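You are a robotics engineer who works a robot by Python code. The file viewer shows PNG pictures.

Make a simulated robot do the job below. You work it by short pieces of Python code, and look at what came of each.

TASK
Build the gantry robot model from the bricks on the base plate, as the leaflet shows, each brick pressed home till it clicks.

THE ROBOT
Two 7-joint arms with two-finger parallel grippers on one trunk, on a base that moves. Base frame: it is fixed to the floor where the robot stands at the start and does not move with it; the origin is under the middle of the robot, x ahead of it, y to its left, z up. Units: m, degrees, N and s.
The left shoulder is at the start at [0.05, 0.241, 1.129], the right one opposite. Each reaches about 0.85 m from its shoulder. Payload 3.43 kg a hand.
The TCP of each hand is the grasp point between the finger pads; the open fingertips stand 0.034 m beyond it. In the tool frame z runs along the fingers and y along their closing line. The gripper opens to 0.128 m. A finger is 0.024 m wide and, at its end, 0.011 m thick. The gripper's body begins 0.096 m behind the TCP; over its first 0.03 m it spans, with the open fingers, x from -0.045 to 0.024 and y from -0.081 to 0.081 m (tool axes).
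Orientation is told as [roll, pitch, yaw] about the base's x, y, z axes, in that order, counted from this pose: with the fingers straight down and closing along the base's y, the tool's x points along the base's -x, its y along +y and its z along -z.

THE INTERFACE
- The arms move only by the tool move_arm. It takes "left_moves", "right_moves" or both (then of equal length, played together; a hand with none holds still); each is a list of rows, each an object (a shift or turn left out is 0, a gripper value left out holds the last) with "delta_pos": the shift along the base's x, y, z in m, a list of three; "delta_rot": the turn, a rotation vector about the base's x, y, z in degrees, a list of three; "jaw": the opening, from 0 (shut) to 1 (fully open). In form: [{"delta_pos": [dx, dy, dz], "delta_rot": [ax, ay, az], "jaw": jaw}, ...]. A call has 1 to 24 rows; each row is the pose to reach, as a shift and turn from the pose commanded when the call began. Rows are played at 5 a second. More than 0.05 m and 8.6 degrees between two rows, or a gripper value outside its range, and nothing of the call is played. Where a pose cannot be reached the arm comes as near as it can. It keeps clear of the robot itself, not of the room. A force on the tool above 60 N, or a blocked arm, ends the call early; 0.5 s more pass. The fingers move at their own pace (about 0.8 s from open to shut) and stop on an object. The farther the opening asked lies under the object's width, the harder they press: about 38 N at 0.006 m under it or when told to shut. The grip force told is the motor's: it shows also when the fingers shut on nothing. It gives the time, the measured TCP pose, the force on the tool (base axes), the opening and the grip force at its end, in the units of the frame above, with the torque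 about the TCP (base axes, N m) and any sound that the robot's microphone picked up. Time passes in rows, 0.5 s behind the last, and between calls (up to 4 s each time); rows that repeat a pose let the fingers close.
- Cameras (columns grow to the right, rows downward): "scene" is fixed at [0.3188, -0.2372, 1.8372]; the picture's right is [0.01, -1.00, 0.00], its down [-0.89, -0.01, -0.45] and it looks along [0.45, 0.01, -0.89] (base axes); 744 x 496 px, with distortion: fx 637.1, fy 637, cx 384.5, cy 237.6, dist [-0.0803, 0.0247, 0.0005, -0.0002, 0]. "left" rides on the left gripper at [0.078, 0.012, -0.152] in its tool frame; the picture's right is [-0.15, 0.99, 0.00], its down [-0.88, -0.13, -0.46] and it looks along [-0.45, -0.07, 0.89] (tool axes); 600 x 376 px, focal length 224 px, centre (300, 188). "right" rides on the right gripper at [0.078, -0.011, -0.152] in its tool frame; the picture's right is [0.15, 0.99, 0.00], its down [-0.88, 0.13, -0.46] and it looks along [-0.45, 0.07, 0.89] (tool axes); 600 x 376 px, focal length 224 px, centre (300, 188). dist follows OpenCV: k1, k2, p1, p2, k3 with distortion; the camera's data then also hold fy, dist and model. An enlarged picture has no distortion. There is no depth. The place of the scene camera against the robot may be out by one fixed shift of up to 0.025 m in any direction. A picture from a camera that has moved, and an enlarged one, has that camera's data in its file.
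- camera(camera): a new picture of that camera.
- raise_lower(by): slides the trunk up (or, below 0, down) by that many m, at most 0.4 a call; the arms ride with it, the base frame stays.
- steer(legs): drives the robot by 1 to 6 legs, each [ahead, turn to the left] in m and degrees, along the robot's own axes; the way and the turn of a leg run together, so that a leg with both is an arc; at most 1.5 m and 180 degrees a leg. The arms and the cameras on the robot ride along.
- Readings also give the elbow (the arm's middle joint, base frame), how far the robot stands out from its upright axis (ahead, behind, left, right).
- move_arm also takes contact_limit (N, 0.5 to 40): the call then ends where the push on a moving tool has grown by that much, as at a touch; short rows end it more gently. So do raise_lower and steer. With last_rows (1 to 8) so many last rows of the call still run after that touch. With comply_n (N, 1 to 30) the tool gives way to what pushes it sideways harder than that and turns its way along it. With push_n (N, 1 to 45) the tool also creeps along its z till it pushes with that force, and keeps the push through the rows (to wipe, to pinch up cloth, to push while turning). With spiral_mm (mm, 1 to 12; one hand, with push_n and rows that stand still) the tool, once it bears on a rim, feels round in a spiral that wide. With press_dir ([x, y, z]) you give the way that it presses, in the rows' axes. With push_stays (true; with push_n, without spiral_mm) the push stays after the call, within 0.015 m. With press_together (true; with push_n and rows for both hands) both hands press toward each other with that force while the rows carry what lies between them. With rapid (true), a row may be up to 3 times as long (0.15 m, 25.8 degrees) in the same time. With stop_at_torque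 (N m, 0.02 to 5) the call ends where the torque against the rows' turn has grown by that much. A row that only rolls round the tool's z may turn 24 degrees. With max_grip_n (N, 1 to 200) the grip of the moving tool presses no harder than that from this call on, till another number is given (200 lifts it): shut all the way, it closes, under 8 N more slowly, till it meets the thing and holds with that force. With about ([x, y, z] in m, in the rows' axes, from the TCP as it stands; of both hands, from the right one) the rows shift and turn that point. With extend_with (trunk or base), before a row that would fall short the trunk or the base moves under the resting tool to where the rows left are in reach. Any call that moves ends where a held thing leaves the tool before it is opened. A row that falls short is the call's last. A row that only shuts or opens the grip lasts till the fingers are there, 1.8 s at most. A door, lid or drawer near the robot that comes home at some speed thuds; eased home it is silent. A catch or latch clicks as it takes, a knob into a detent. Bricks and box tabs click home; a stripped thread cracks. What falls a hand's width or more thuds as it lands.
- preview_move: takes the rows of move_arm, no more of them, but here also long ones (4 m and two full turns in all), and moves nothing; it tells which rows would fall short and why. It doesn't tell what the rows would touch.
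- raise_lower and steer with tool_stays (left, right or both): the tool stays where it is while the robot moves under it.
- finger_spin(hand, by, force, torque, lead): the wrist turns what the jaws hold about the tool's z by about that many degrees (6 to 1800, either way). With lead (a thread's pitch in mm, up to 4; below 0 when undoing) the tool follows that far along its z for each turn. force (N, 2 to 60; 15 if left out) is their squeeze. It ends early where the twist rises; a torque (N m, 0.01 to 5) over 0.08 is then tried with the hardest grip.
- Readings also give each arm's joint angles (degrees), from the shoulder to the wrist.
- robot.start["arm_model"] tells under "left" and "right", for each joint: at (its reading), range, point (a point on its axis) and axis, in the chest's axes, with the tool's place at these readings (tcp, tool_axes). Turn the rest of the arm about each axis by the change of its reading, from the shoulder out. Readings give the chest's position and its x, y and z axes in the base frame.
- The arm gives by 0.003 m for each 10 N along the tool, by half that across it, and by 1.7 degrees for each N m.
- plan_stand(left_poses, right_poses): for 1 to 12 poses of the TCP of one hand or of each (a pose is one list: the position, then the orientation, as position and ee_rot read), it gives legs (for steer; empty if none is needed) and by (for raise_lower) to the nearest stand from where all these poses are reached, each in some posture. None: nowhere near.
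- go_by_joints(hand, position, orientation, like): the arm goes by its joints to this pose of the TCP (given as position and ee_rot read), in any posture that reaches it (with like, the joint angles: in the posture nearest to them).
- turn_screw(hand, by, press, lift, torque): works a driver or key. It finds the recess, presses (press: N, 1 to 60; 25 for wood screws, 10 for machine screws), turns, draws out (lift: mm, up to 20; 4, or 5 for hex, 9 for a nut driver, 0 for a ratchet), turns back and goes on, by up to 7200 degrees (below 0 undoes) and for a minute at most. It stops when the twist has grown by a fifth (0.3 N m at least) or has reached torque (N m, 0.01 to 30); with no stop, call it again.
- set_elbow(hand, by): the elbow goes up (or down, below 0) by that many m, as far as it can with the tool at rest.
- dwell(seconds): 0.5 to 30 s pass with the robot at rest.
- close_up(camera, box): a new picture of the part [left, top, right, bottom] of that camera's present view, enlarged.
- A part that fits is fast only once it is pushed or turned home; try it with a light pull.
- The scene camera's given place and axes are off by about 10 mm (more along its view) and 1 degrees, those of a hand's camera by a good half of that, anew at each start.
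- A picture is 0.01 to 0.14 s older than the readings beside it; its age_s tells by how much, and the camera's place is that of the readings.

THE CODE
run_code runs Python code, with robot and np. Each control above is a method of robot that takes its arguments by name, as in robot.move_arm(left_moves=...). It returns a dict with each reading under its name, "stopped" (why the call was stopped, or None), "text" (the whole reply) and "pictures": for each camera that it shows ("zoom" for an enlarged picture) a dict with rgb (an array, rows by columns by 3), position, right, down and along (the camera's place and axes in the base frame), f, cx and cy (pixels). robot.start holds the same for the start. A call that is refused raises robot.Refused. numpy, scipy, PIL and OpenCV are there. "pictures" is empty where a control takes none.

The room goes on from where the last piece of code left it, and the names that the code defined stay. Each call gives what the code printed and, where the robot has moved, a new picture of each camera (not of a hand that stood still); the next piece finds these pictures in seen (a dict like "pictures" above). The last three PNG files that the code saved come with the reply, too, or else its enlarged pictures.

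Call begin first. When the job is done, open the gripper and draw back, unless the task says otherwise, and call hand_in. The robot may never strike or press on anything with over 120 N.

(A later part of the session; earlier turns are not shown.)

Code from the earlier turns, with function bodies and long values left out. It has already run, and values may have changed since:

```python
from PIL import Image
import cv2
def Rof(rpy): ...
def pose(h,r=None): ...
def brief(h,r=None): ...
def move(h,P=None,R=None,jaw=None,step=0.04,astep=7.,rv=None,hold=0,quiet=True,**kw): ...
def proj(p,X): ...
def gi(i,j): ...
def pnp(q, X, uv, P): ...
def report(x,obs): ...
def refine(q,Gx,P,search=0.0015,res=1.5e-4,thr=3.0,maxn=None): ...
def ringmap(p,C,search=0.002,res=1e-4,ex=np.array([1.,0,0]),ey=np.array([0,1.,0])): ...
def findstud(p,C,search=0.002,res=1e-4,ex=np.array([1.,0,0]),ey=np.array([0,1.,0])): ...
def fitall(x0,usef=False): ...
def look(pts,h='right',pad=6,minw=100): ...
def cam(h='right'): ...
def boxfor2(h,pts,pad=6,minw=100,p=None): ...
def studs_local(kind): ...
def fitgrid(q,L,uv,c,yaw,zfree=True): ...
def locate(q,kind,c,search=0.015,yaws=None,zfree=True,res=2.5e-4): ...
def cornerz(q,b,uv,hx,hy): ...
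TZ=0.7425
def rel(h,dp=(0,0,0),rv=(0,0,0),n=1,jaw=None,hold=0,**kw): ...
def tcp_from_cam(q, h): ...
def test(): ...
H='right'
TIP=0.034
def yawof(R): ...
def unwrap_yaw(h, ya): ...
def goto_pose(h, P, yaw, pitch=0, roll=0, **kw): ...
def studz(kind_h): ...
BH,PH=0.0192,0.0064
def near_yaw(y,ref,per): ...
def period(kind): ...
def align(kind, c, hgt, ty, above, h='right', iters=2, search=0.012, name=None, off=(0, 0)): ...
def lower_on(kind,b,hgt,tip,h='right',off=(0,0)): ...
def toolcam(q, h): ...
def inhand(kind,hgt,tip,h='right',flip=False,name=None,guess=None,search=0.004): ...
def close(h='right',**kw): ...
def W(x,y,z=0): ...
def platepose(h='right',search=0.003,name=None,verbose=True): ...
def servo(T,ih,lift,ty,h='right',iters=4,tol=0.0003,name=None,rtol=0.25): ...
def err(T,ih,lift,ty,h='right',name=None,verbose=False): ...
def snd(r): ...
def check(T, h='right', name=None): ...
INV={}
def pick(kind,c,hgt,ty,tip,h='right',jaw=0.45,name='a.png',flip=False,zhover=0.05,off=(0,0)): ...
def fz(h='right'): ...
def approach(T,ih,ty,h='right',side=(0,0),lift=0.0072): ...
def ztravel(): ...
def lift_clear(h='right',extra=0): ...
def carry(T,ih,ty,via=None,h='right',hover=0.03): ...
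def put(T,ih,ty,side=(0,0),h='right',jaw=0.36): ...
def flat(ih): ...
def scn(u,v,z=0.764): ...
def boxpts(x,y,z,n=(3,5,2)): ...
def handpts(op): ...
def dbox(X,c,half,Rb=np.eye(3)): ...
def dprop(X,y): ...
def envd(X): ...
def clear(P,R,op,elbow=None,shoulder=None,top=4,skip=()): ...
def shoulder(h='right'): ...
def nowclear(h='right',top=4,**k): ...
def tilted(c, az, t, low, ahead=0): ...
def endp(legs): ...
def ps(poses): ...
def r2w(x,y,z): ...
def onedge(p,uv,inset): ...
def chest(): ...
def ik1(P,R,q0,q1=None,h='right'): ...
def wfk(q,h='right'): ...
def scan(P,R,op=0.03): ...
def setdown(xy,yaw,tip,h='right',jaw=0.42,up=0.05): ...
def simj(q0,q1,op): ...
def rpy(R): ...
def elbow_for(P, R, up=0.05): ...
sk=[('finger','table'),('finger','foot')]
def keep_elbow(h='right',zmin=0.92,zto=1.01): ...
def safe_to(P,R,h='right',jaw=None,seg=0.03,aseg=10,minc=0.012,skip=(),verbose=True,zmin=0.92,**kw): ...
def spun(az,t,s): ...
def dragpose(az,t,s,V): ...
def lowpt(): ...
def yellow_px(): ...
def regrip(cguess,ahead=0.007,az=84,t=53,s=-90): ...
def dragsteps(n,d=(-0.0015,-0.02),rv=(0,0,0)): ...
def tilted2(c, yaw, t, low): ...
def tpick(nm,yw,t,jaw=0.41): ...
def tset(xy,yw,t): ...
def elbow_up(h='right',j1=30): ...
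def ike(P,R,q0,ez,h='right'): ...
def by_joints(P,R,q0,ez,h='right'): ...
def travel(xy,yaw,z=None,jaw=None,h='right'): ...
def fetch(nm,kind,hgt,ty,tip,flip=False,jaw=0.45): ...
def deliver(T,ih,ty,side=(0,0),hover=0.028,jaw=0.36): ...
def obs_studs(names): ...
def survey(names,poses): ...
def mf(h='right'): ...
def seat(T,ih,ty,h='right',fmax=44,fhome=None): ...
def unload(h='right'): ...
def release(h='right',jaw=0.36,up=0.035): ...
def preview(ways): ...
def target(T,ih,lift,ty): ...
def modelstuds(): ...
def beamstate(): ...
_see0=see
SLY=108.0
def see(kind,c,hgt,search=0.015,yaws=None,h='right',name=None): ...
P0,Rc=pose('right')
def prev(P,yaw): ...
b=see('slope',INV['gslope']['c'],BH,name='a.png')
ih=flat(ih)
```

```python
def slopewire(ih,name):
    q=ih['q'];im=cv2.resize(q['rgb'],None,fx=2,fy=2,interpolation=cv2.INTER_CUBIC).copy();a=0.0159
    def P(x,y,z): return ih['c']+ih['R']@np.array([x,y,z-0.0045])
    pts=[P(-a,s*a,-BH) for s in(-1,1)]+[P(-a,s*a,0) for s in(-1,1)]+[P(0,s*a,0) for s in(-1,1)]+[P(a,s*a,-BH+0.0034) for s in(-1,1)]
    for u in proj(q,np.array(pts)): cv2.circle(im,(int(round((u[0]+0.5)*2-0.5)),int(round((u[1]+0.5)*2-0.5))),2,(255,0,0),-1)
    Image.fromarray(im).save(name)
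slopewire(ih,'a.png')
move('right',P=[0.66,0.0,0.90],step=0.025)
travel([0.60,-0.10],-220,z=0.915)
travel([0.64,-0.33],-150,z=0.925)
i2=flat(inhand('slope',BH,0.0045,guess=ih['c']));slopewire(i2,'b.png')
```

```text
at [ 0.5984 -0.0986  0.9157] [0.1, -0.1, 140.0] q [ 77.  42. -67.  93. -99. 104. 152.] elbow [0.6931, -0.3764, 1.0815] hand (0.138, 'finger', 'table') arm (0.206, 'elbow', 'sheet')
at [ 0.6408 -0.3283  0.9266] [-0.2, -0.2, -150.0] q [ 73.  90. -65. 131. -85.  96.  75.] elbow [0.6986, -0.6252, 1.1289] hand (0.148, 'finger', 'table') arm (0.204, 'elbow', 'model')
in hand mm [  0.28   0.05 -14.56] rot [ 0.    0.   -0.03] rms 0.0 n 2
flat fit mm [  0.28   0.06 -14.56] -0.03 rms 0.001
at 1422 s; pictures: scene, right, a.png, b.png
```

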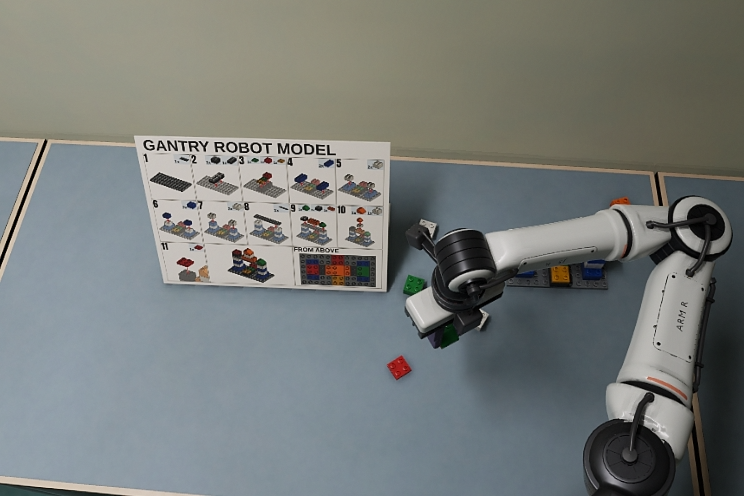

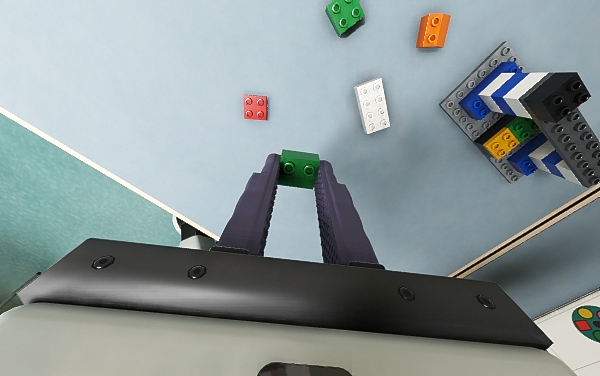

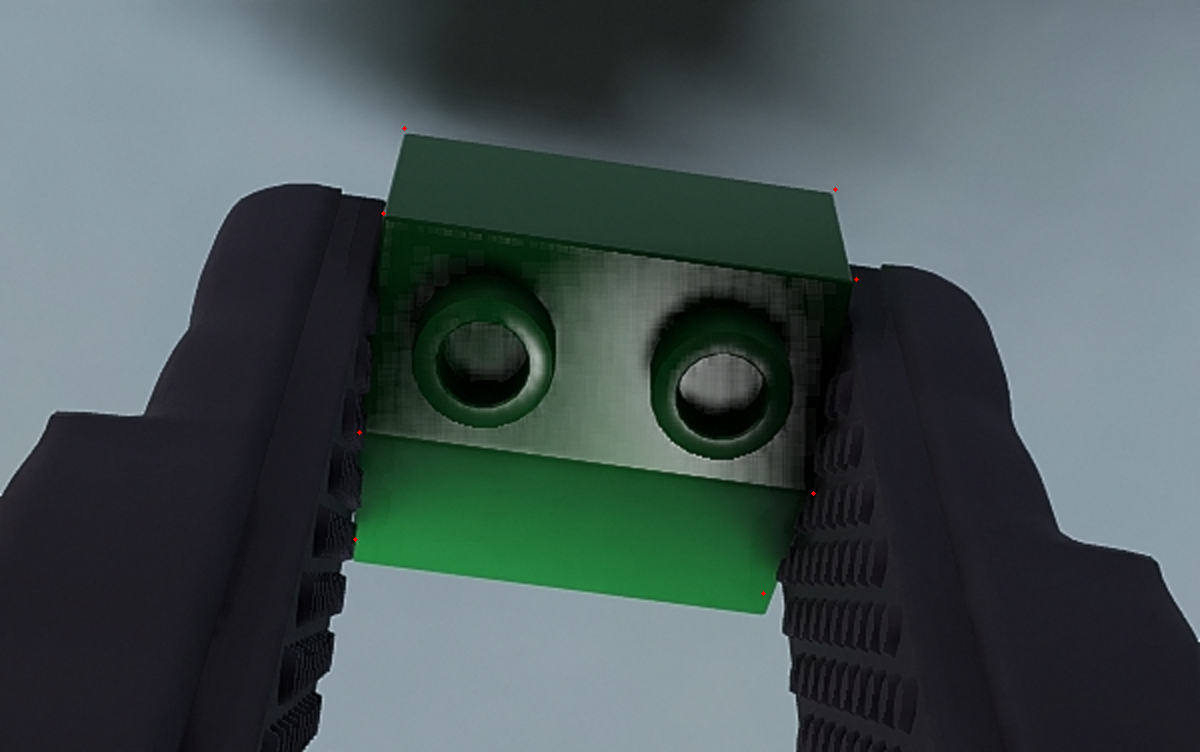

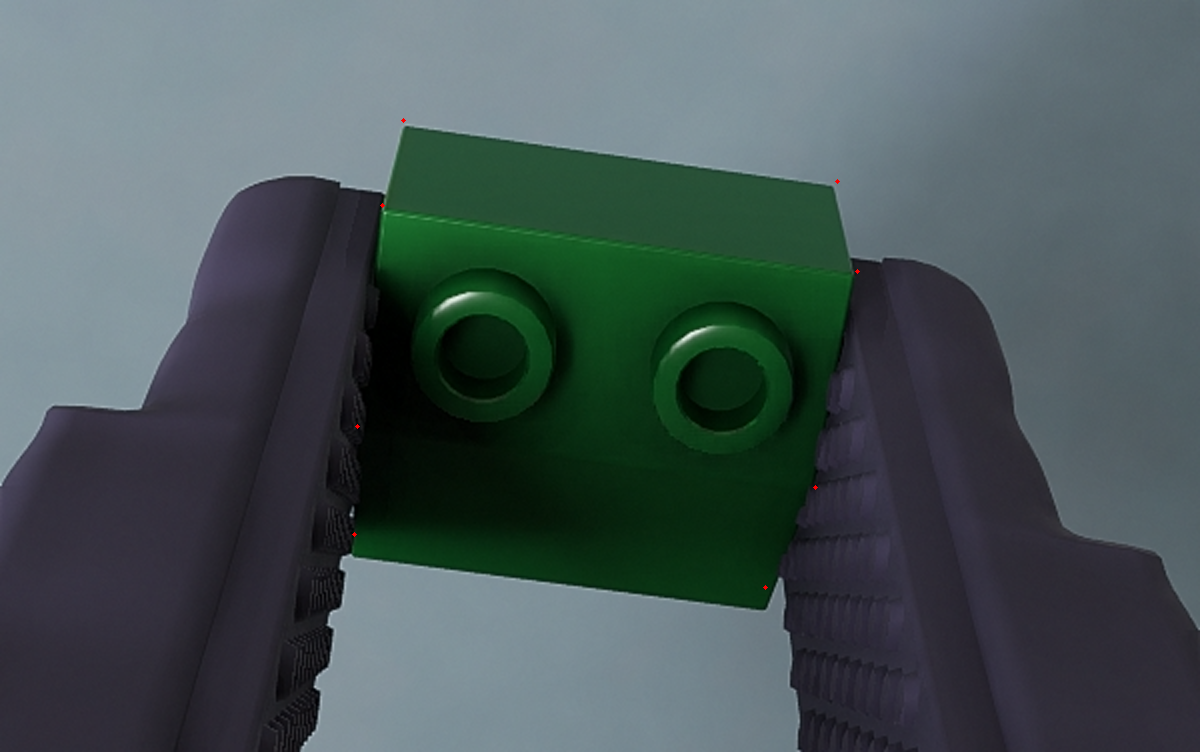

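```python
ih=i2
T=dict(name='gslope',kind='slope',x=0,y=-0.064,th=-90,lev=4*BH+PH,h=BH,fhome=28)
ok=deliver(T,ih,-90,jaw=0.35);print(ok)
```

```text
at [ 0.8359 -0.6198  0.9249] [-0.1, 0.0, -91.4] q [ 78. 127. -81.  95. -83.  89. -56.] elbow [0.5728, -0.7672, 1.1632] hand (0.045, 'finger', 'model') arm (0.187, 'fore', 'wall')
  plate: n 33 rms 0.057 tcp [ 0.8357 -0.6192  0.9252] vs reading mm [ 0.8 -0.2 -0.1] rot [ 0.12 -0.06 -0.65]
  plate: n 36 rms 0.066 tcp [ 0.8372 -0.6192  0.8977] vs reading mm [0.7 0.4 0.1] rot [ 0.09 -0.03 -0.63]
  err mm [ -0.77   0.3  -20.29] rot [ 0.03 -0.06  0.15]
  err mm [ 0.11 -0.55 -0.64] rot [ 0.01 -0.02 -0.36]
F [-0.09, 0.14, 0.03]    err mm [-0.88 -0.43 -6.72] rot [-0.01 -0.04 -0.31]
F [0.21, -0.28, -0.08]    err mm [ 0.29 -0.21 -4.37] rot [ 0.01 -0.03 -0.3 ]
F [0.77, 0.19, 0.54]    err mm [-0.01  0.   -3.54] rot [ 0.02  0.04 -0.25]
F [0.22, -0.71, 4.8]    err mm [-0.01  0.   -2.99] rot [ 0.02  0.07 -0.23]
F [-0.79, -1.51, 10.47]    err mm [-0.01 -0.03 -2.37] rot [ 0.05  0.14 -0.19]
F [-0.47, -0.8, 8.1]  ['heard: click']  err mm [ 0.02  0.02 -0.02] rot [ 0.04  0.16 -0.21]
F [-0.29, -0.27, 13.16]    err mm [-0.02  0.01  0.12] rot [-0.16  0.14 -0.23]
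F [0.13, -2.42, 20.27]    err mm [-0.03  0.    0.22] rot [-0.2   0.1  -0.22]
F [-0.22, 0.19, 24.1]    err mm [-0.01 -0.01  0.31] rot [-0.31  0.09 -0.22]
F [-0.38, 0.23, 28.32]    err mm [-0.02 -0.01  0.35] rot [-0.32  0.12 -0.23]
sounds ['heard: click'] z left mm -0.35
  u [-0.5   0.65 19.85]   u [ 0.03  0.05 12.69]   u [0.26 0.41 6.01]   u [0.02 1.71 1.62] 
released []
  plate: n 36 rms 0.053 tcp [ 0.836  -0.6193  0.9045] vs reading mm [1.4 0.2 0.7] rot [ 0.04 -0.09 -0.65]
  check gslope n 2 offset mm [0.   0.01] => too high by -0.02 mm; spread [0.   0.02]
True
at 1454 s; pictures: scene, right, b.png
```

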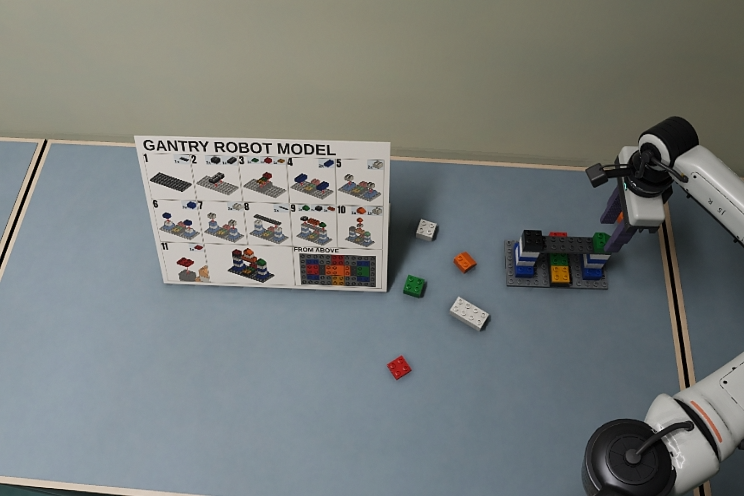

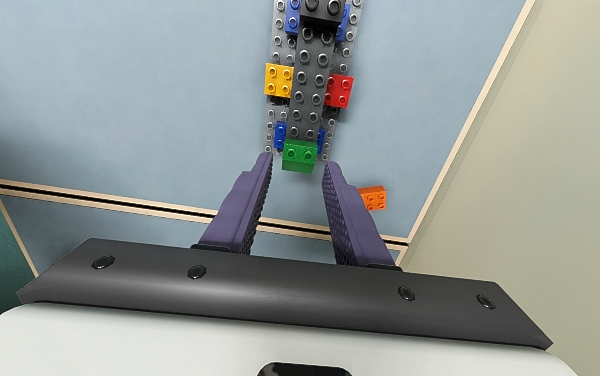

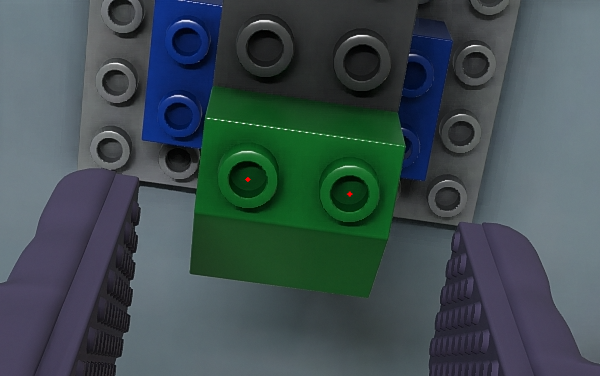

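```python
lift_clear()
P0,Rc=pose('right');y0=yawof(Rc);print(P0,y0)
def prev2(way):
    rows=[];Pp=P0;yp=y0
    for P,y in way:
        for s in (1/3,2/3,1):
            rows.append(dict(delta_pos=[float(a) for a in Pp+(np.array(P)-Pp)*s-P0],delta_rot=[0,0,float(yp+(y-yp)*s-y0)]))
        Pp=np.array(P);yp=y
    try: print(way[-1],robot.preview_move(right_moves=rows)['text'][:700])
    except robot.Refused as e: print('refused',e)
prev2([([0.947,-0.704,0.925],16.2),([0.947,-0.704,0.783],16.2)])
prev2([([0.88,-0.72,0.925],-220),([0.88,-0.72,0.925],-343.8),([0.947,-0.704,0.925],-343.8),([0.947,-0.704,0.783],-343.8)])
c=INV['orange24']['c'];print(clear([c[0],c[1],TZ+TIP+0.007],Rof([0,0,-73.8]),0.09,top=5))
```

```text
[ 0.8341 -0.6194  0.9268] -90.5
([0.947, -0.704, 0.783], 16.2) right hand would fall short: row 3, 4, 5, 6 (row 3: joint 7 at its end (1 is at the shoulder); short by 0.019 m and 14.0 degrees; another posture of the arm reaches the last pose; with extend_with the robot looks for a place from which the rows are in reach)
([0.947, -0.704, 0.783], -343.8) every row is in reach
[(0.007, 'finger', 'table'), (0.027, 'rail', 'wall'), (0.037, 'body', 'wall'), (0.045, 'finger', 'wall'), (0.058, 'j6', 'wall')]
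at 1455 s; pictures: scene, right
```

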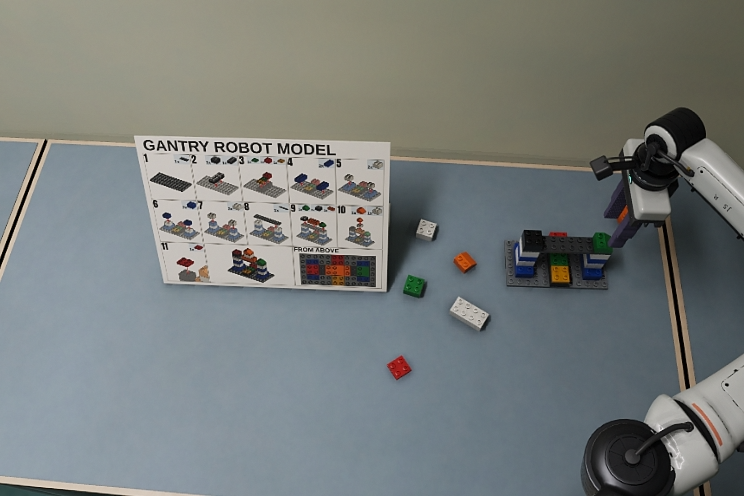

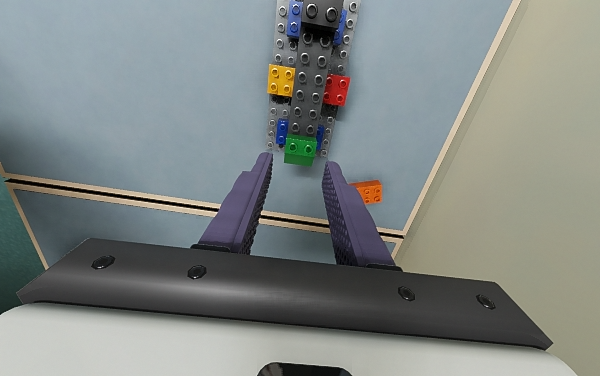

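```python
LO=-357
def unwrap_yaw(h,ya):
    lo=LO if h=='right' else -40
    return (ya-lo)%360+lo
travel([0.87,-0.71],-220,z=0.94,jaw=0.42)
travel([0.87,-0.71],-300,z=0.94,jaw=0.42)
travel([0.90,-0.71],-343.8,z=0.93,jaw=0.42)
travel([0.947,-0.704],-343.8,z=0.90,jaw=0.42);brief('right')
```

```text
at [ 0.8712 -0.7086  0.9401] [-0.3, 0.1, 140.1] q [ 71. 128. -81.  76. -77.  86.  54.] elbow [0.5729, -0.7615, 1.1893] hand (0.044, 'finger', 'model') arm (0.15, 'fore', 'wall')
at [ 0.8716 -0.71    0.9398] [0.0, 0.0, 60.0] q [ 65. 128. -81.  76. -73.  83. 133.] elbow [0.5742, -0.7566, 1.2058] hand (0.068, 'finger', 'model') arm (0.148, 'fore', 'wall')
at [ 0.9012 -0.7092  0.9295] [-0.1, -0.2, 16.2] q [ 59. 122. -80.  66. -68.  81. 172.] elbow [0.6031, -0.7372, 1.2035] hand (0.062, 'finger', 'model') arm (0.12, 'fore', 'wall')
at [ 0.9493 -0.7051  0.8989] [0.2, 0.3, 16.4] q [ 58. 109. -81.  48. -68.  82. 166.] elbow [0.6516, -0.6937, 1.1728] hand (0.05, 'rail', 'wall') arm (0.069, 'fore', 'wall')
right P [ 0.9493 -0.7051  0.8989] rot [ 0.2  0.3 16.4] F [-0.5 -0.5 -0.3] T [ 0.03  0.02 -0.03] op 0.0536 g 0.0 q [ 58. 109. -81.  48. -68.  82. 166.] stop None ["right joints allow a turn about the tool's z of: [10.0, -340.0]", 'stops so far: 1']
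at 1481 s; pictures: scene, right
```

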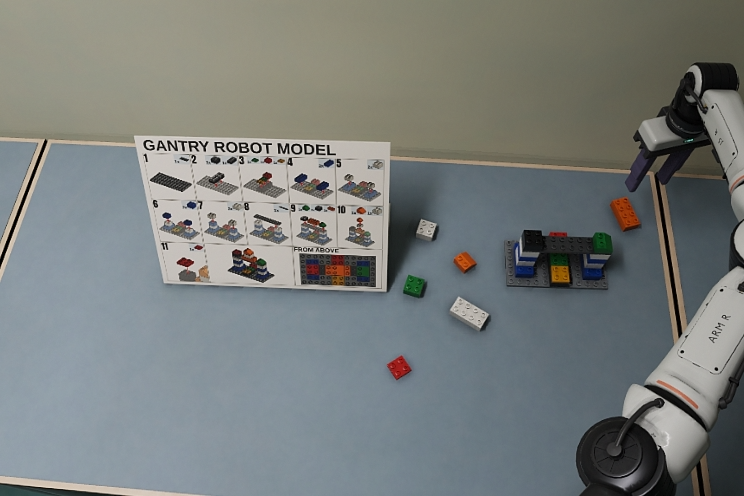

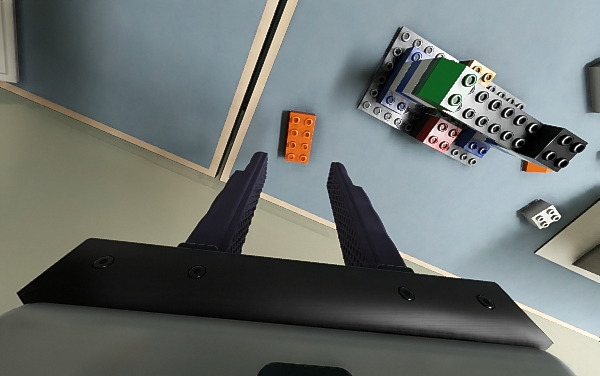

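```python
print(clear([0.947,-0.704,TZ+TIP+0.007],Rof([0,0,16.2]),0.054,top=5))
ih=pick((4,2),INV['orange24']['c'],BH,-343.8,0.007,zhover=0.045,jaw=0.42);ih=flat(ih)
```

```text
[(0.007, 'finger', 'table'), (0.05, 'rail', 'wall'), (0.053, 'body', 'wall'), (0.055, 'rail', 'model'), (0.058, 'j6', 'wall')]
right P [ 0.9446 -0.7041  0.8221] rot [-0.1 -0.3 16.1] F [ 0.5  0.9 -0.3] T [0.   0.02 0.  ] op 0.0536 g 0.0 q [ 61. 106. -98.  48. -58.  69. 164.] stop None ["right joints allow a turn about the tool's z of: [10.0, -340.0]", 'stops so far: 1']
(4, 2) c [ 0.9477 -0.7046  0.7659] yaw 16.28 rms 0.014 [5.1, 5.0, 4.9, 4.6, 4.6, 4.3, 4.4, 4.6]
  dp [  2.1  -0.2 -14.9] rv [-0.02  0.26  0.04]
(4, 2) c [ 0.9468 -0.7041  0.7662] yaw 16.24 rms 0.006 [5.2, 5.1, 4.8, 4.9, 4.4, 4.2, 4.6, 4.5]
  down [ -0.3   0.1 -23.8]
right P [ 0.9484 -0.7036  0.7849] rot [-0.2  0.2 16.1] F [0.  0.  0.5] T [-0.01 -0.04  0.  ] op 0.0536 g 0.0 q [  62.  100. -108.   43.  -50.   65.  160.] stop None ["right joints allow a turn about the tool's z of: [10.0, -330.0]", 'stops so far: 1']
(4, 2) c [ 0.9475 -0.7046  0.7658] yaw 16.3 rms 0.017 [5.1, 5.0, 4.9, 5.0, 4.4, 4.2, 4.6, 4.7]
  tips over table mm 8.01 centre off [-1.3 -0.3]
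right P [ 0.9484 -0.7035  0.7849] rot [-0.2  0.1 16.2] F [-0.3  1.1 -0.1] T [-0.02  0.01  0.  ] op 0.0304 g 37.7 q [  62.  100. -108.   43.  -50.   65.  160.] stop None ["right joints allow a turn about the tool's z of: [10.0, -330.0]", 'stops so far: 1']
right P [ 0.9491 -0.7049  0.8337] rot [-0.2  0.2 16.2] F [-0.4 -0.3 -0.2] T [0.   0.   0.04] op 0.0304 g 38.2 q [ 59. 106. -94.  47. -60.  72. 164.] stop None ["right joints allow a turn about the tool's z of: [10.0, -340.0]", 'stops so far: 1']
in hand mm [ -1.24   0.04 -18.09] rot [ 0.22 -0.16 -0.11] rms 0.013 n 8
flat fit mm [ -1.31   0.04 -17.93] -0.11 rms 0.018
at 1489 s; pictures: scene, right, a.png
```

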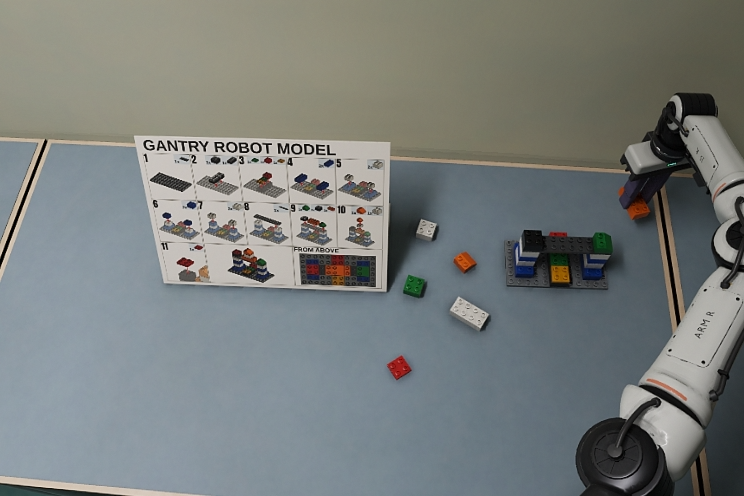

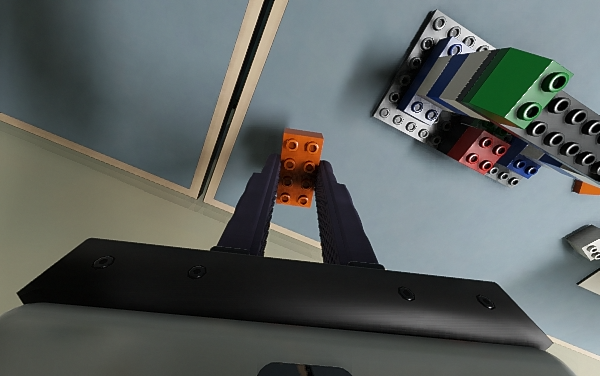

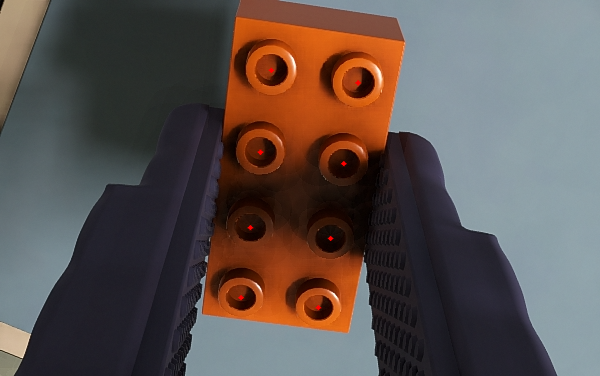

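```python
move('right',P=[0.94,-0.705,0.90],step=0.025)
safe_to([0.90,-0.71,0.935],[0,0,-338])
travel([0.86,-0.71],-270,z=0.94)
travel([0.85,-0.68],-160,z=0.94)
LO=-315
T=dict(name='orange24',kind=(4,2),x=0,y=0,th=-90,lev=4*BH+PH,h=BH,fhome=30)
ok=deliver(T,ih,-90,hover=0.034,jaw=0.35);print(ok)
```

```text
at [ 0.9002 -0.7107  0.9346] [-0.3, -0.3, 21.7] q [ 55. 123. -79.  67. -66.  80. 166.] elbow [0.607, -0.7327, 1.2108] hand (0.06, 'rail', 'wall') arm (0.099, 'fore', 'wall')
at [ 0.8613 -0.7107  0.9404] [-0.3, 0.0, 89.7] q [ 63. 130. -80.  79. -71.  83. 104.] elbow [0.5644, -0.7584, 1.2074] hand (0.07, 'finger', 'model') arm (0.132, 'fore', 'wall')
at [ 0.8501 -0.6808  0.9403] [0.0, -0.3, -159.8] q [ 73. 129. -79.  85. -79.  89.   1.] elbow [0.5645, -0.7697, 1.1823] hand (0.053, 'finger', 'model') arm (0.162, 'fore', 'wall')
at [ 0.8385 -0.5567  0.9246] [0.0, 0.1, -91.3] q [ 75. 120. -77.  98. -82.  89. -46.] elbow [0.6025, -0.7437, 1.165] hand (0.039, 'finger', 'model') arm (0.174, 'fore', 'wall')
  plate: n 28 rms 0.052 tcp [ 0.8391 -0.5557  0.9241] vs reading mm [2.2 0.7 0.5] rot [ 0.11 -0.15 -0.6 ]
  plate: n 30 rms 0.062 tcp [ 0.8369 -0.5579  0.907 ] vs reading mm [ 1.4 -0.3 -1. ] rot [ 0.05 -0.14 -0.72]
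  err mm [  0.91   1.25 -26.22] rot [-0.18  0.05  0.28]
  err mm [  0.01  -0.17 -26.31] rot [ 0.32  0.02 -0.23]
  err mm [-0.45  0.7  -0.12] rot [-0.16  0.02 -0.18]
  err mm [-0.43 -0.37  0.01] rot [-0.18  0.03 -0.21]
F [0.24, 0.45, -0.25]    err mm [-0.46 -0.39 -6.16] rot [-0.16  0.01 -0.19]
F [-0.43, 0.25, 0.65]    err mm [-0.26 -0.61 -4.39] rot [-0.01 -0.11 -0.13]
F [-0.52, 1.19, 1.73]    err mm [ 0.13 -0.12 -3.85] rot [-0.3   0.02 -0.03]
F [0.12, 0.34, 2.63]    err mm [ 0.14 -0.13 -3.84] rot [-0.22  0.05 -0.01]
F [0.5, -0.03, 4.54]    err mm [ 0.15 -0.12 -3.69] rot [-0.23  0.14 -0.02]
F [1.49, 1.5, 8.46]    err mm [ 0.15 -0.12 -3.55] rot [-0.31  0.3   0.  ]
F [-0.27, -0.9, 14.97]    err mm [ 0.11 -0.14 -3.2 ] rot [-0.21  0.25  0.02]
F [0.16, 1.15, 14.68]    err mm [ 0.13 -0.16 -0.92] rot [-0.37  0.27 -0.01]
F [-0.41, 1.27, 18.97]    err mm [ 0.12 -0.14 -0.55] rot [-0.35  0.3   0.01]
F [-0.18, 0.39, 25.92]  ['heard: click']  err mm [ 0.11 -0.13 -0.44] rot [-0.14  0.26  0.01]
F [-0.18, 0.45, 30.19]    err mm [ 0.11 -0.1  -0.28] rot [-0.18  0.25 -0.  ]
sounds ['heard: click'] z left mm 0.28
  u [-0.21  1.05 21.38]   u [ 0.62 -0.32 12.98]   u [0.82 0.28 6.05]   u [0.43 0.59 2.54] 
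released []
  plate: n 39 rms 0.056 tcp [ 0.8376 -0.5563  0.9077] vs reading mm [ 2.6 -0.5 -0.2] rot [ 0.02  0.01 -0.76]
  check orange24 n 8 offset mm [-0.01 -0.05] => too high by 0.15 mm; spread [0.02 0.02]
True
at 1540 s; pictures: scene, right, b.png
```

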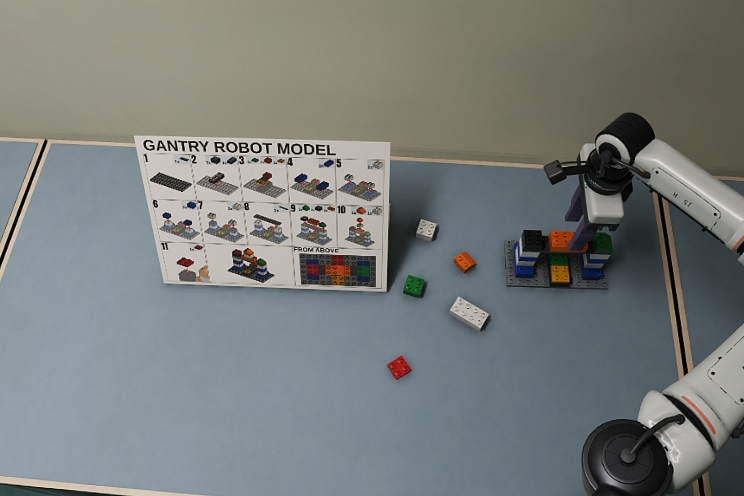

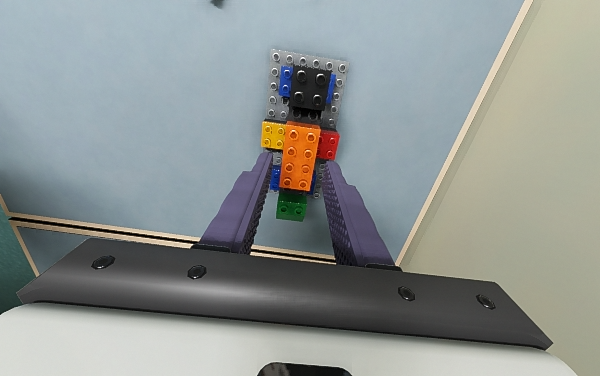

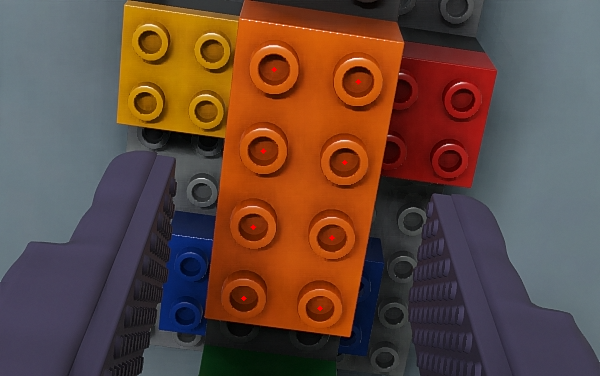

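```python
print(sk)
c=INV['whiteB']['c']
for t in (10,15,20,25):
    P,R=tilted2(c,72.7,t,0.004);print(t,np.round(P,3),clear(P,R,0.054,top=4,skip=sk),clear(P+[0,0,0.05],R,0.054,top=2,skip=sk))
    P,R=tilted2((0.925,-0.385),72.7,t,0.004);print('   set',clear(P,R,0.054,top=3,skip=sk))
for yw in(-17.3,-107.3,72.7): print(yw,clear([0.925,-0.385,TZ+TIP+0.007],Rof([0,0,yw]),0.054,top=3,skip=sk))
```

```text
[('finger', 'table'), ('finger', 'foot')]
10 [ 0.897 -0.312  0.782] [(0.026, 'rail', 'sheet'), (0.035, 'body', 'sheet'), (0.052, 'wrist', 'sheet'), (0.055, 'j6', 'sheet')] [(0.033, 'rail', 'sheet'), (0.044, 'body', 'sheet')]
   set [(0.057, 'cam', 'model'), (0.065, 'rail', 'model'), (0.068, 'body', 'model')]
15 [ 0.897 -0.314  0.782] [(0.037, 'rail', 'sheet'), (0.047, 'cam', 'model'), (0.049, 'body', 'sheet'), (0.063, 'finger', 'sheet')] [(0.045, 'rail', 'sheet'), (0.055, 'finger', 'sheet')]
   set [(0.047, 'cam', 'model'), (0.054, 'rail', 'model'), (0.056, 'body', 'model')]
20 [ 0.896 -0.316  0.783] [(0.03, 'cam', 'model'), (0.048, 'rail', 'sheet'), (0.063, 'body', 'sheet'), (0.068, 'finger', 'sheet')] [(0.056, 'rail', 'sheet'), (0.058, 'finger', 'sheet')]
   set [(0.035, 'cam', 'model'), (0.044, 'body', 'model'), (0.044, 'rail', 'model')]
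25 [ 0.895 -0.318  0.782] [(0.013, 'cam', 'model'), (0.059, 'rail', 'sheet'), (0.071, 'finger', 'sheet'), (0.073, 'wrist', 'model')] [(0.06, 'finger', 'sheet'), (0.062, 'cam', 'model')]
   set [(0.023, 'cam', 'model'), (0.032, 'body', 'model'), (0.034, 'rail', 'model')]
-17.3 [(0.038, 'rail', 'model'), (0.06, 'finger', 'model'), (0.066, 'body', 'model')]
-107.3 [(0.044, 'cam', 'sheet'), (0.067, 'rail', 'model'), (0.068, 'rail', 'wall')]
72.7 [(0.063, 'rail', 'wall'), (0.073, 'body', 'wall'), (0.078, 'cam', 'model')]
at 1540 s; pictures: none, as the robot has not moved
```

```python
yw,t=72.7,14
travel([0.87,-0.50],-200,z=0.94,jaw=0.41)
travel([0.89,-0.42],-287.3,z=0.93)
P,R=tilted2(INV['whiteB']['c'],yw,t,0.004)
safe_to(P+[0,-0.03,0.09],R,jaw=0.41);safe_to(P+[0,0,0.028],R,contact_limit=6)
b=see((2,2),INV['whiteB']['c'],BH,search=0.008,name='a.png');print(nowclear());brief(H)
```

```text
at [ 0.8703 -0.4992  0.9402] [-0.1, 0.1, 160.1] q [ 68. 109. -67.  90. -83.  92.  66.] elbow [0.648, -0.705, 1.1612] hand (0.037, 'finger', 'model') arm (0.158, 'fore', 'wall')
at [ 0.8904 -0.4186  0.9306] [-0.1, -0.2, 72.6] q [ 62.  95. -57.  82. -88.  96. 159.] elbow [0.6862, -0.6427, 1.1359] hand (0.044, 'finger', 'model') arm (0.142, 'fore', 'wall')
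at [ 0.8973 -0.3445  0.8723] [-0.3, -14.2, 72.8] q [ 57.  93. -63.  84. -84.  71. 162.] elbow [0.6923, -0.6378, 1.1301] hand (0.069, 'finger', 'model') arm (0.142, 'fore', 'sheet')
at [ 0.8976 -0.3138  0.8105] [0.0, -14.0, 72.4] q [ 53.  86. -66.  80. -86.  64. 164.] elbow [0.7017, -0.6042, 1.1044] hand (0.032, 'finger', 'table') arm (0.092, 'fore', 'sheet')
(2, 2) c [ 0.9004 -0.3091  0.7671] yaw -17.27 rms 0.013 [5.1, 5.1, 5.3, 5.2]
[(0.032, 'finger', 'table'), (0.039, 'rail', 'sheet'), (0.051, 'body', 'sheet'), (0.056, 'finger', 'foot')]
right P [ 0.8976 -0.3138  0.8105] rot [  0.  -14.   72.4] F [ 0.2 -1.4  0.6] T [-0.02  0.01 -0.01] op 0.052 g 0.0 q [ 53.  86. -66.  80. -86.  64. 164.] stop None ["right joints allow a turn about the tool's z of: [0.0, -330.0]", 'stops so far: 1']
at 1566 s; pictures: scene, right, a.png
```

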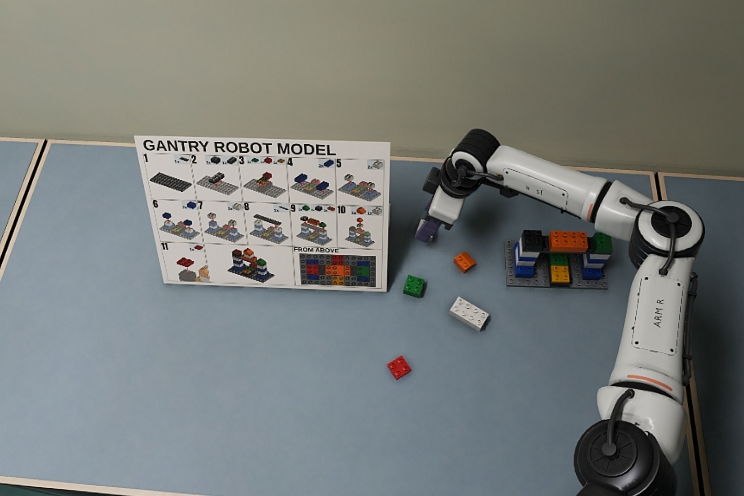

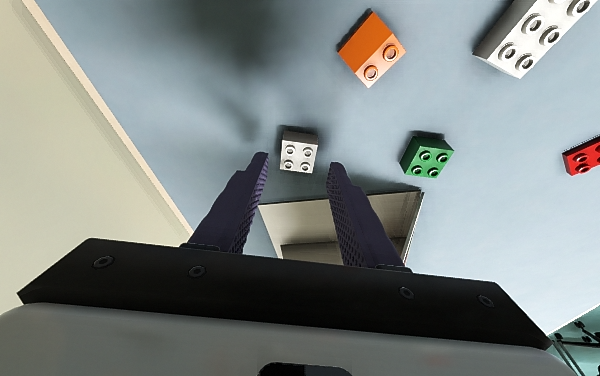

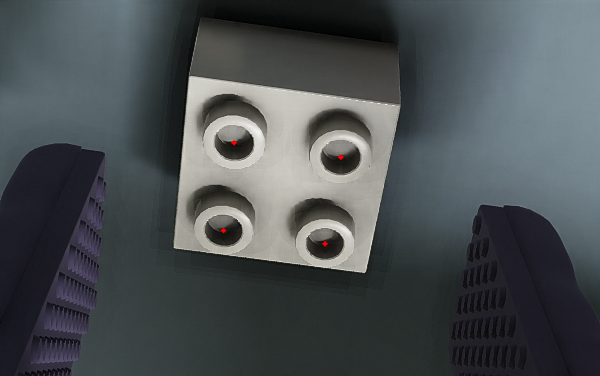

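```python
Pc,Rc=tcp_from_cam(b['q'],H)
Pg,_=tilted2(b['c'],yw,t,0.004+b['c'][2]-0.7662);d=Pg-Pc;print(d);assert np.linalg.norm(d[:2])<0.006
r=rel(H,d,n=8,hold=1,contact_limit=5);assert not r['stopped']
close();brief(H)
rel(H,[0,-0.005,0.035],n=6,hold=1)
xy=(0.925,-0.385);P,R=tilted2(xy,yw,t,0.004)
safe_to(P+[0,0,0.035],R);safe_to(P+[0,0,0.005],R,skip=sk)
r=rel(H,[0,0,-0.009],n=12,contact_limit=2.5);brief(H)
r=rel(H,jaw=0.42,hold=2);print(snd(r));rel(H,[0,0,0.055],n=6,hold=1)
b=see((2,2),xy,BH,search=0.01,name='a.png');INV['whiteB']['c']=b['c']
```

```text
[ 0.0008 -0.0011 -0.0277]
right P [ 0.8962 -0.315   0.7835] rot [  0.  -14.   72.4] F [ 0.9 -0.1  0.6] T [-0.01  0.01  0.  ] op 0.0308 g 37.7 q [ 51.  84. -67.  78. -86.  60. 163.] stop None ["right joints allow a turn about the tool's z of: [0.0, -330.0]", 'stops so far: 1']
right P [ 0.8962 -0.315   0.7835] rot [  0.  -14.   72.4] F [ 0.9 -0.1  0.6] T [-0.01  0.01  0.  ] op 0.0308 g 37.7 q [ 51.  84. -67.  78. -86.  60. 163.] stop None ["right joints allow a turn about the tool's z of: [0.0, -330.0]", 'stops so far: 1']
at [ 0.9253 -0.3925  0.817 ] [-0.2, -13.6, 72.6] q [ 49.  94. -67.  76. -76.  61. 151.] elbow [0.6903, -0.6373, 1.1291] hand (0.038, 'finger', 'table') arm (0.12, 'fore', 'sheet')
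at [ 0.922  -0.3898  0.7873] [0.1, -14.1, 72.5] q [ 47.  93. -70.  76. -74.  56. 150.] elbow [0.6939, -0.634, 1.1212] hand (0.053, 'cam', 'model') arm (0.125, 'fore', 'wall')
right P [ 0.9212 -0.39    0.7812] rot [  0.1 -14.1  72.5] F [-0.7  0.8  0.4] T [ 0.04 -0.02  0.  ] op 0.0308 g 37.7 q [ 46.  92. -70.  75. -74.  55. 150.] stop stopped in row 12 (right hand): the force on the tool changed by as much as was asked; the commanded pose now lies on the row's line, as far along as the tool got ["right joints allow a turn about the tool's z of: [20.0, -320.0]", 'stops so far: 1', "stopped in row 12 (right hand): the force on the tool changed by as much as was asked; the commanded pose now lies on the row's line, as far along as the tool got"]
[]
(2, 2) c [ 0.9244 -0.3823  0.766 ] yaw -17.66 rms 0.012 [5.4, 5.0, 5.4, 5.0]
at 1582 s; pictures: scene, right, a.png
```

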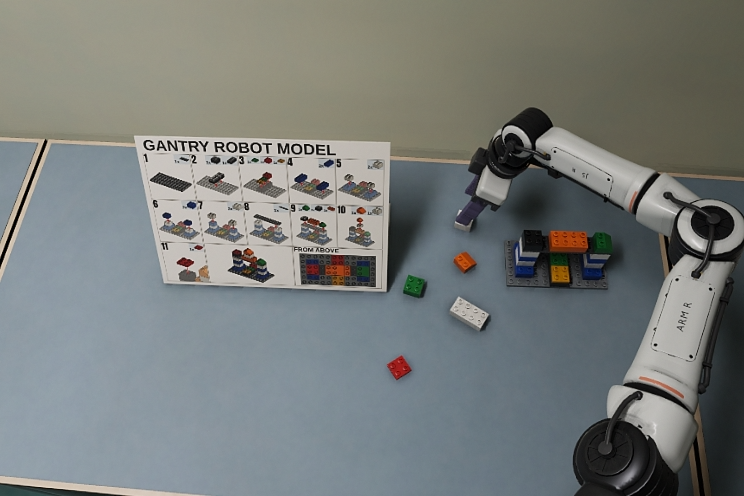

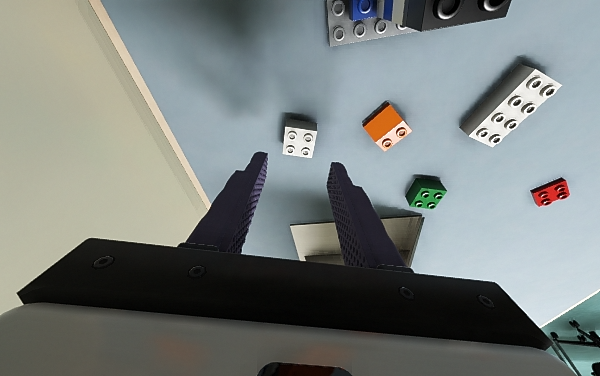

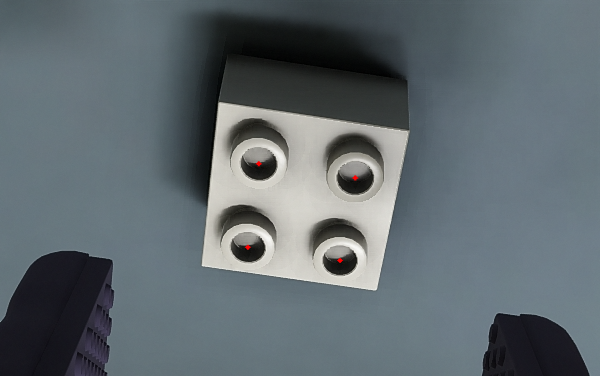

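```python
c=INV['whiteB']['c']
safe_to([c[0],c[1],0.84],[0,0,72.3],jaw=0.42)
ih=pick((2,2),c,BH,-287.7,0.007,zhover=0.045,jaw=0.42);ih=flat(ih)
```

```text
at [ 0.9246 -0.3813  0.8398] [0.1, 0.1, 72.4] q [ 55.  82. -58.  67. -93.  86. 155.] elbow [0.7086, -0.5887, 1.0984] hand (0.059, 'finger', 'table') arm (0.108, 'fore', 'wall')
right P [ 0.9251 -0.3812  0.8197] rot [ 0.1  0.2 72.4] F [-0.2 -0.5  0. ] T [0.   0.03 0.01] op 0.0536 g 0.1 q [ 53.  82. -59.  67. -92.  83. 155.] stop None ["right joints allow a turn about the tool's z of: [10.0, -320.0]", 'stops so far: 1']
(2, 2) c [ 0.9233 -0.3873  0.7719] yaw -18.37 rms 0.165 [3.2, 3.1, 3.0, 0]
Traceback (most recent call last):
  File "code142", line 3, in <module>
    ih=pick((2,2),c,BH,-287.7,0.007,zhover=0.045,jaw=0.42);ih=flat(ih)
  File "code46", line 4, in pick
    b=align(kind,c,hgt,ty,hgt+0.012,h,iters=1,off=off)
  File "code38", line 9, in align
    assert b['rms']<0.15 and b['n']>=min(4,len(b['sc']))-(1 if len(b['sc'])>2 else 0),'bad look'
           ^^^^^^^^^^^^^^^^^^^^^^^^^^^^^^^^^^^^^^^^^^^^^^^^^^^^^^^^^^^^^^^^^^^^^^^^^^
AssertionError: bad look
at 1584 s; pictures: scene, right, 2334_zoom.png
```

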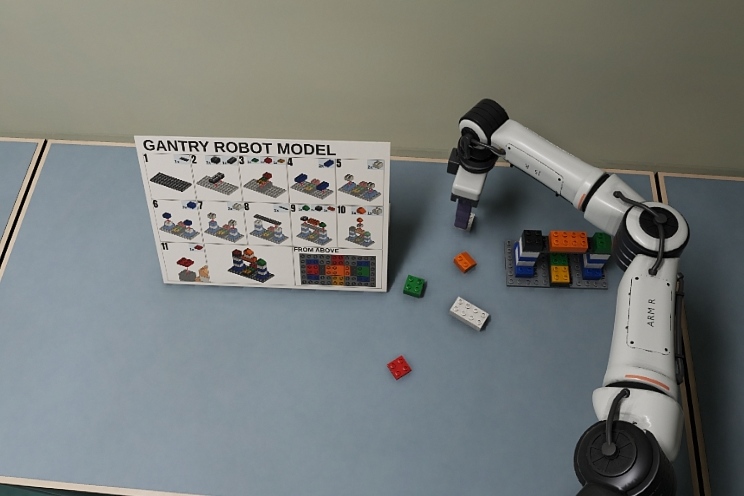

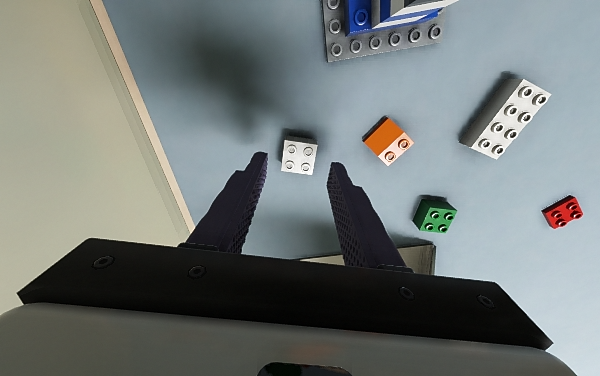

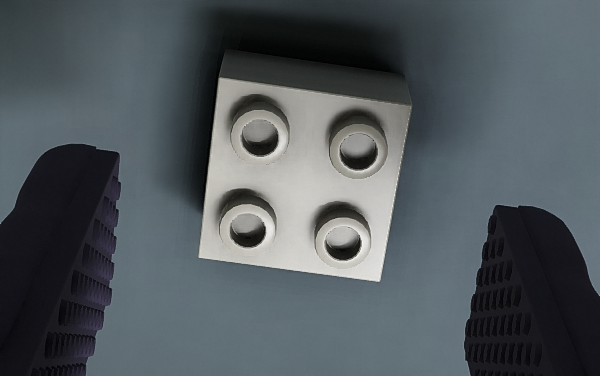

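```python
move('right',P=[c[0],c[1]-0.01,0.93],step=0.025)
travel([0.91,-0.41],-200,z=0.93);travel([c[0],c[1]],-107.7,z=0.93)
print(clear([c[0],c[1],TZ+TIP+0.007],Rof([0,0,-107.7]),0.054,top=3,skip=sk))
ih=pick((2,2),c,BH,-107.7,0.007,zhover=0.045,jaw=0.42);ih=flat(ih)
```

```text
at [ 0.9094 -0.4121  0.9304] [-0.1, 0.5, 160.0] q [ 58.  91. -51.  76. -92.  97.  70.] elbow [0.6997, -0.6271, 1.1262] hand (0.052, 'cam', 'wall') arm (0.112, 'fore', 'wall')
at [ 0.9231 -0.3832  0.9289] [0.1, 0.5, -107.7] q [ 61.  83. -48.  69. -98. 100. -24.] elbow [0.7088, -0.5934, 1.1112] hand (0.051, 'cam', 'wall') arm (0.111, 'fore', 'wall')
[(0.042, 'cam', 'sheet'), (0.069, 'rail', 'model'), (0.069, 'rail', 'wall')]
right P [ 0.9261 -0.3808  0.8225] rot [   0.1   -0.3 -107.8] F [-0.8 -0.3  0.4] T [0.02 0.01 0.  ] op 0.0536 g 0.1 q [ 49.  81. -54.  66. -94.  84. -25.] stop None ["right joints allow a turn about the tool's z of: [190.0, -140.0]", 'stops so far: 1']
(2, 2) c [ 0.9225 -0.3833  0.7665] yaw -17.67 rms 0.005 [5.5, 5.8, 5.3, 5.7]
  dp [ -2.6  -2.5 -15.2] rv [0.3  0.02 0.1 ]
(2, 2) c [ 0.9232 -0.383   0.7664] yaw -17.62 rms 0.007 [5.2, 5.8, 5.1, 5.6]
  down [  0.5   1.2 -25.6]
right P [ 0.9231 -0.3834  0.783 ] rot [   0.1   -0.3 -107.8] F [-0.2  0.2  1.1] T [-0.01  0.    0.06] op 0.0536 g 0.1 q [ 45.  80. -55.  65. -93.  78. -25.] stop None ["right joints allow a turn about the tool's z of: [190.0, -140.0]", 'stops so far: 1']
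(2, 2) c [ 0.9234 -0.3823  0.7671] yaw -17.68 rms 0.013 [5.0, 5.7, 5.1, 5.4]
  tips over table mm 5.97 centre off [0.1 0.6]
right P [ 0.9244 -0.3837  0.7827] rot [  -0.1    0.3 -107.8] F [-0.1  0.1  1.1] T [-0.02 -0.07  0.01] op 0.0303 g 37.4 q [ 44.  80. -55.  65. -92.  77. -25.] stop None ["right joints allow a turn about the tool's z of: [190.0, -140.0]", 'stops so far: 1']
right P [ 0.9226 -0.3834  0.8329] rot [  -0.1    0.3 -107.8] F [-0.3 -0.2 -0.7] T [0.   0.02 0.  ] op 0.0303 g 37.9 q [ 48.  83. -52.  68. -93.  84. -24.] stop None ["right joints allow a turn about the tool's z of: [190.0, -140.0]", 'stops so far: 1']
in hand mm [ -0.01   0.09 -17.22] rot [-0.07 -0.98 -0.07] rms 0.009 n 4
flat fit mm [ -0.25   0.06 -16.65] -0.04 rms 0.031
at 1610 s; pictures: scene, right, a.png
```

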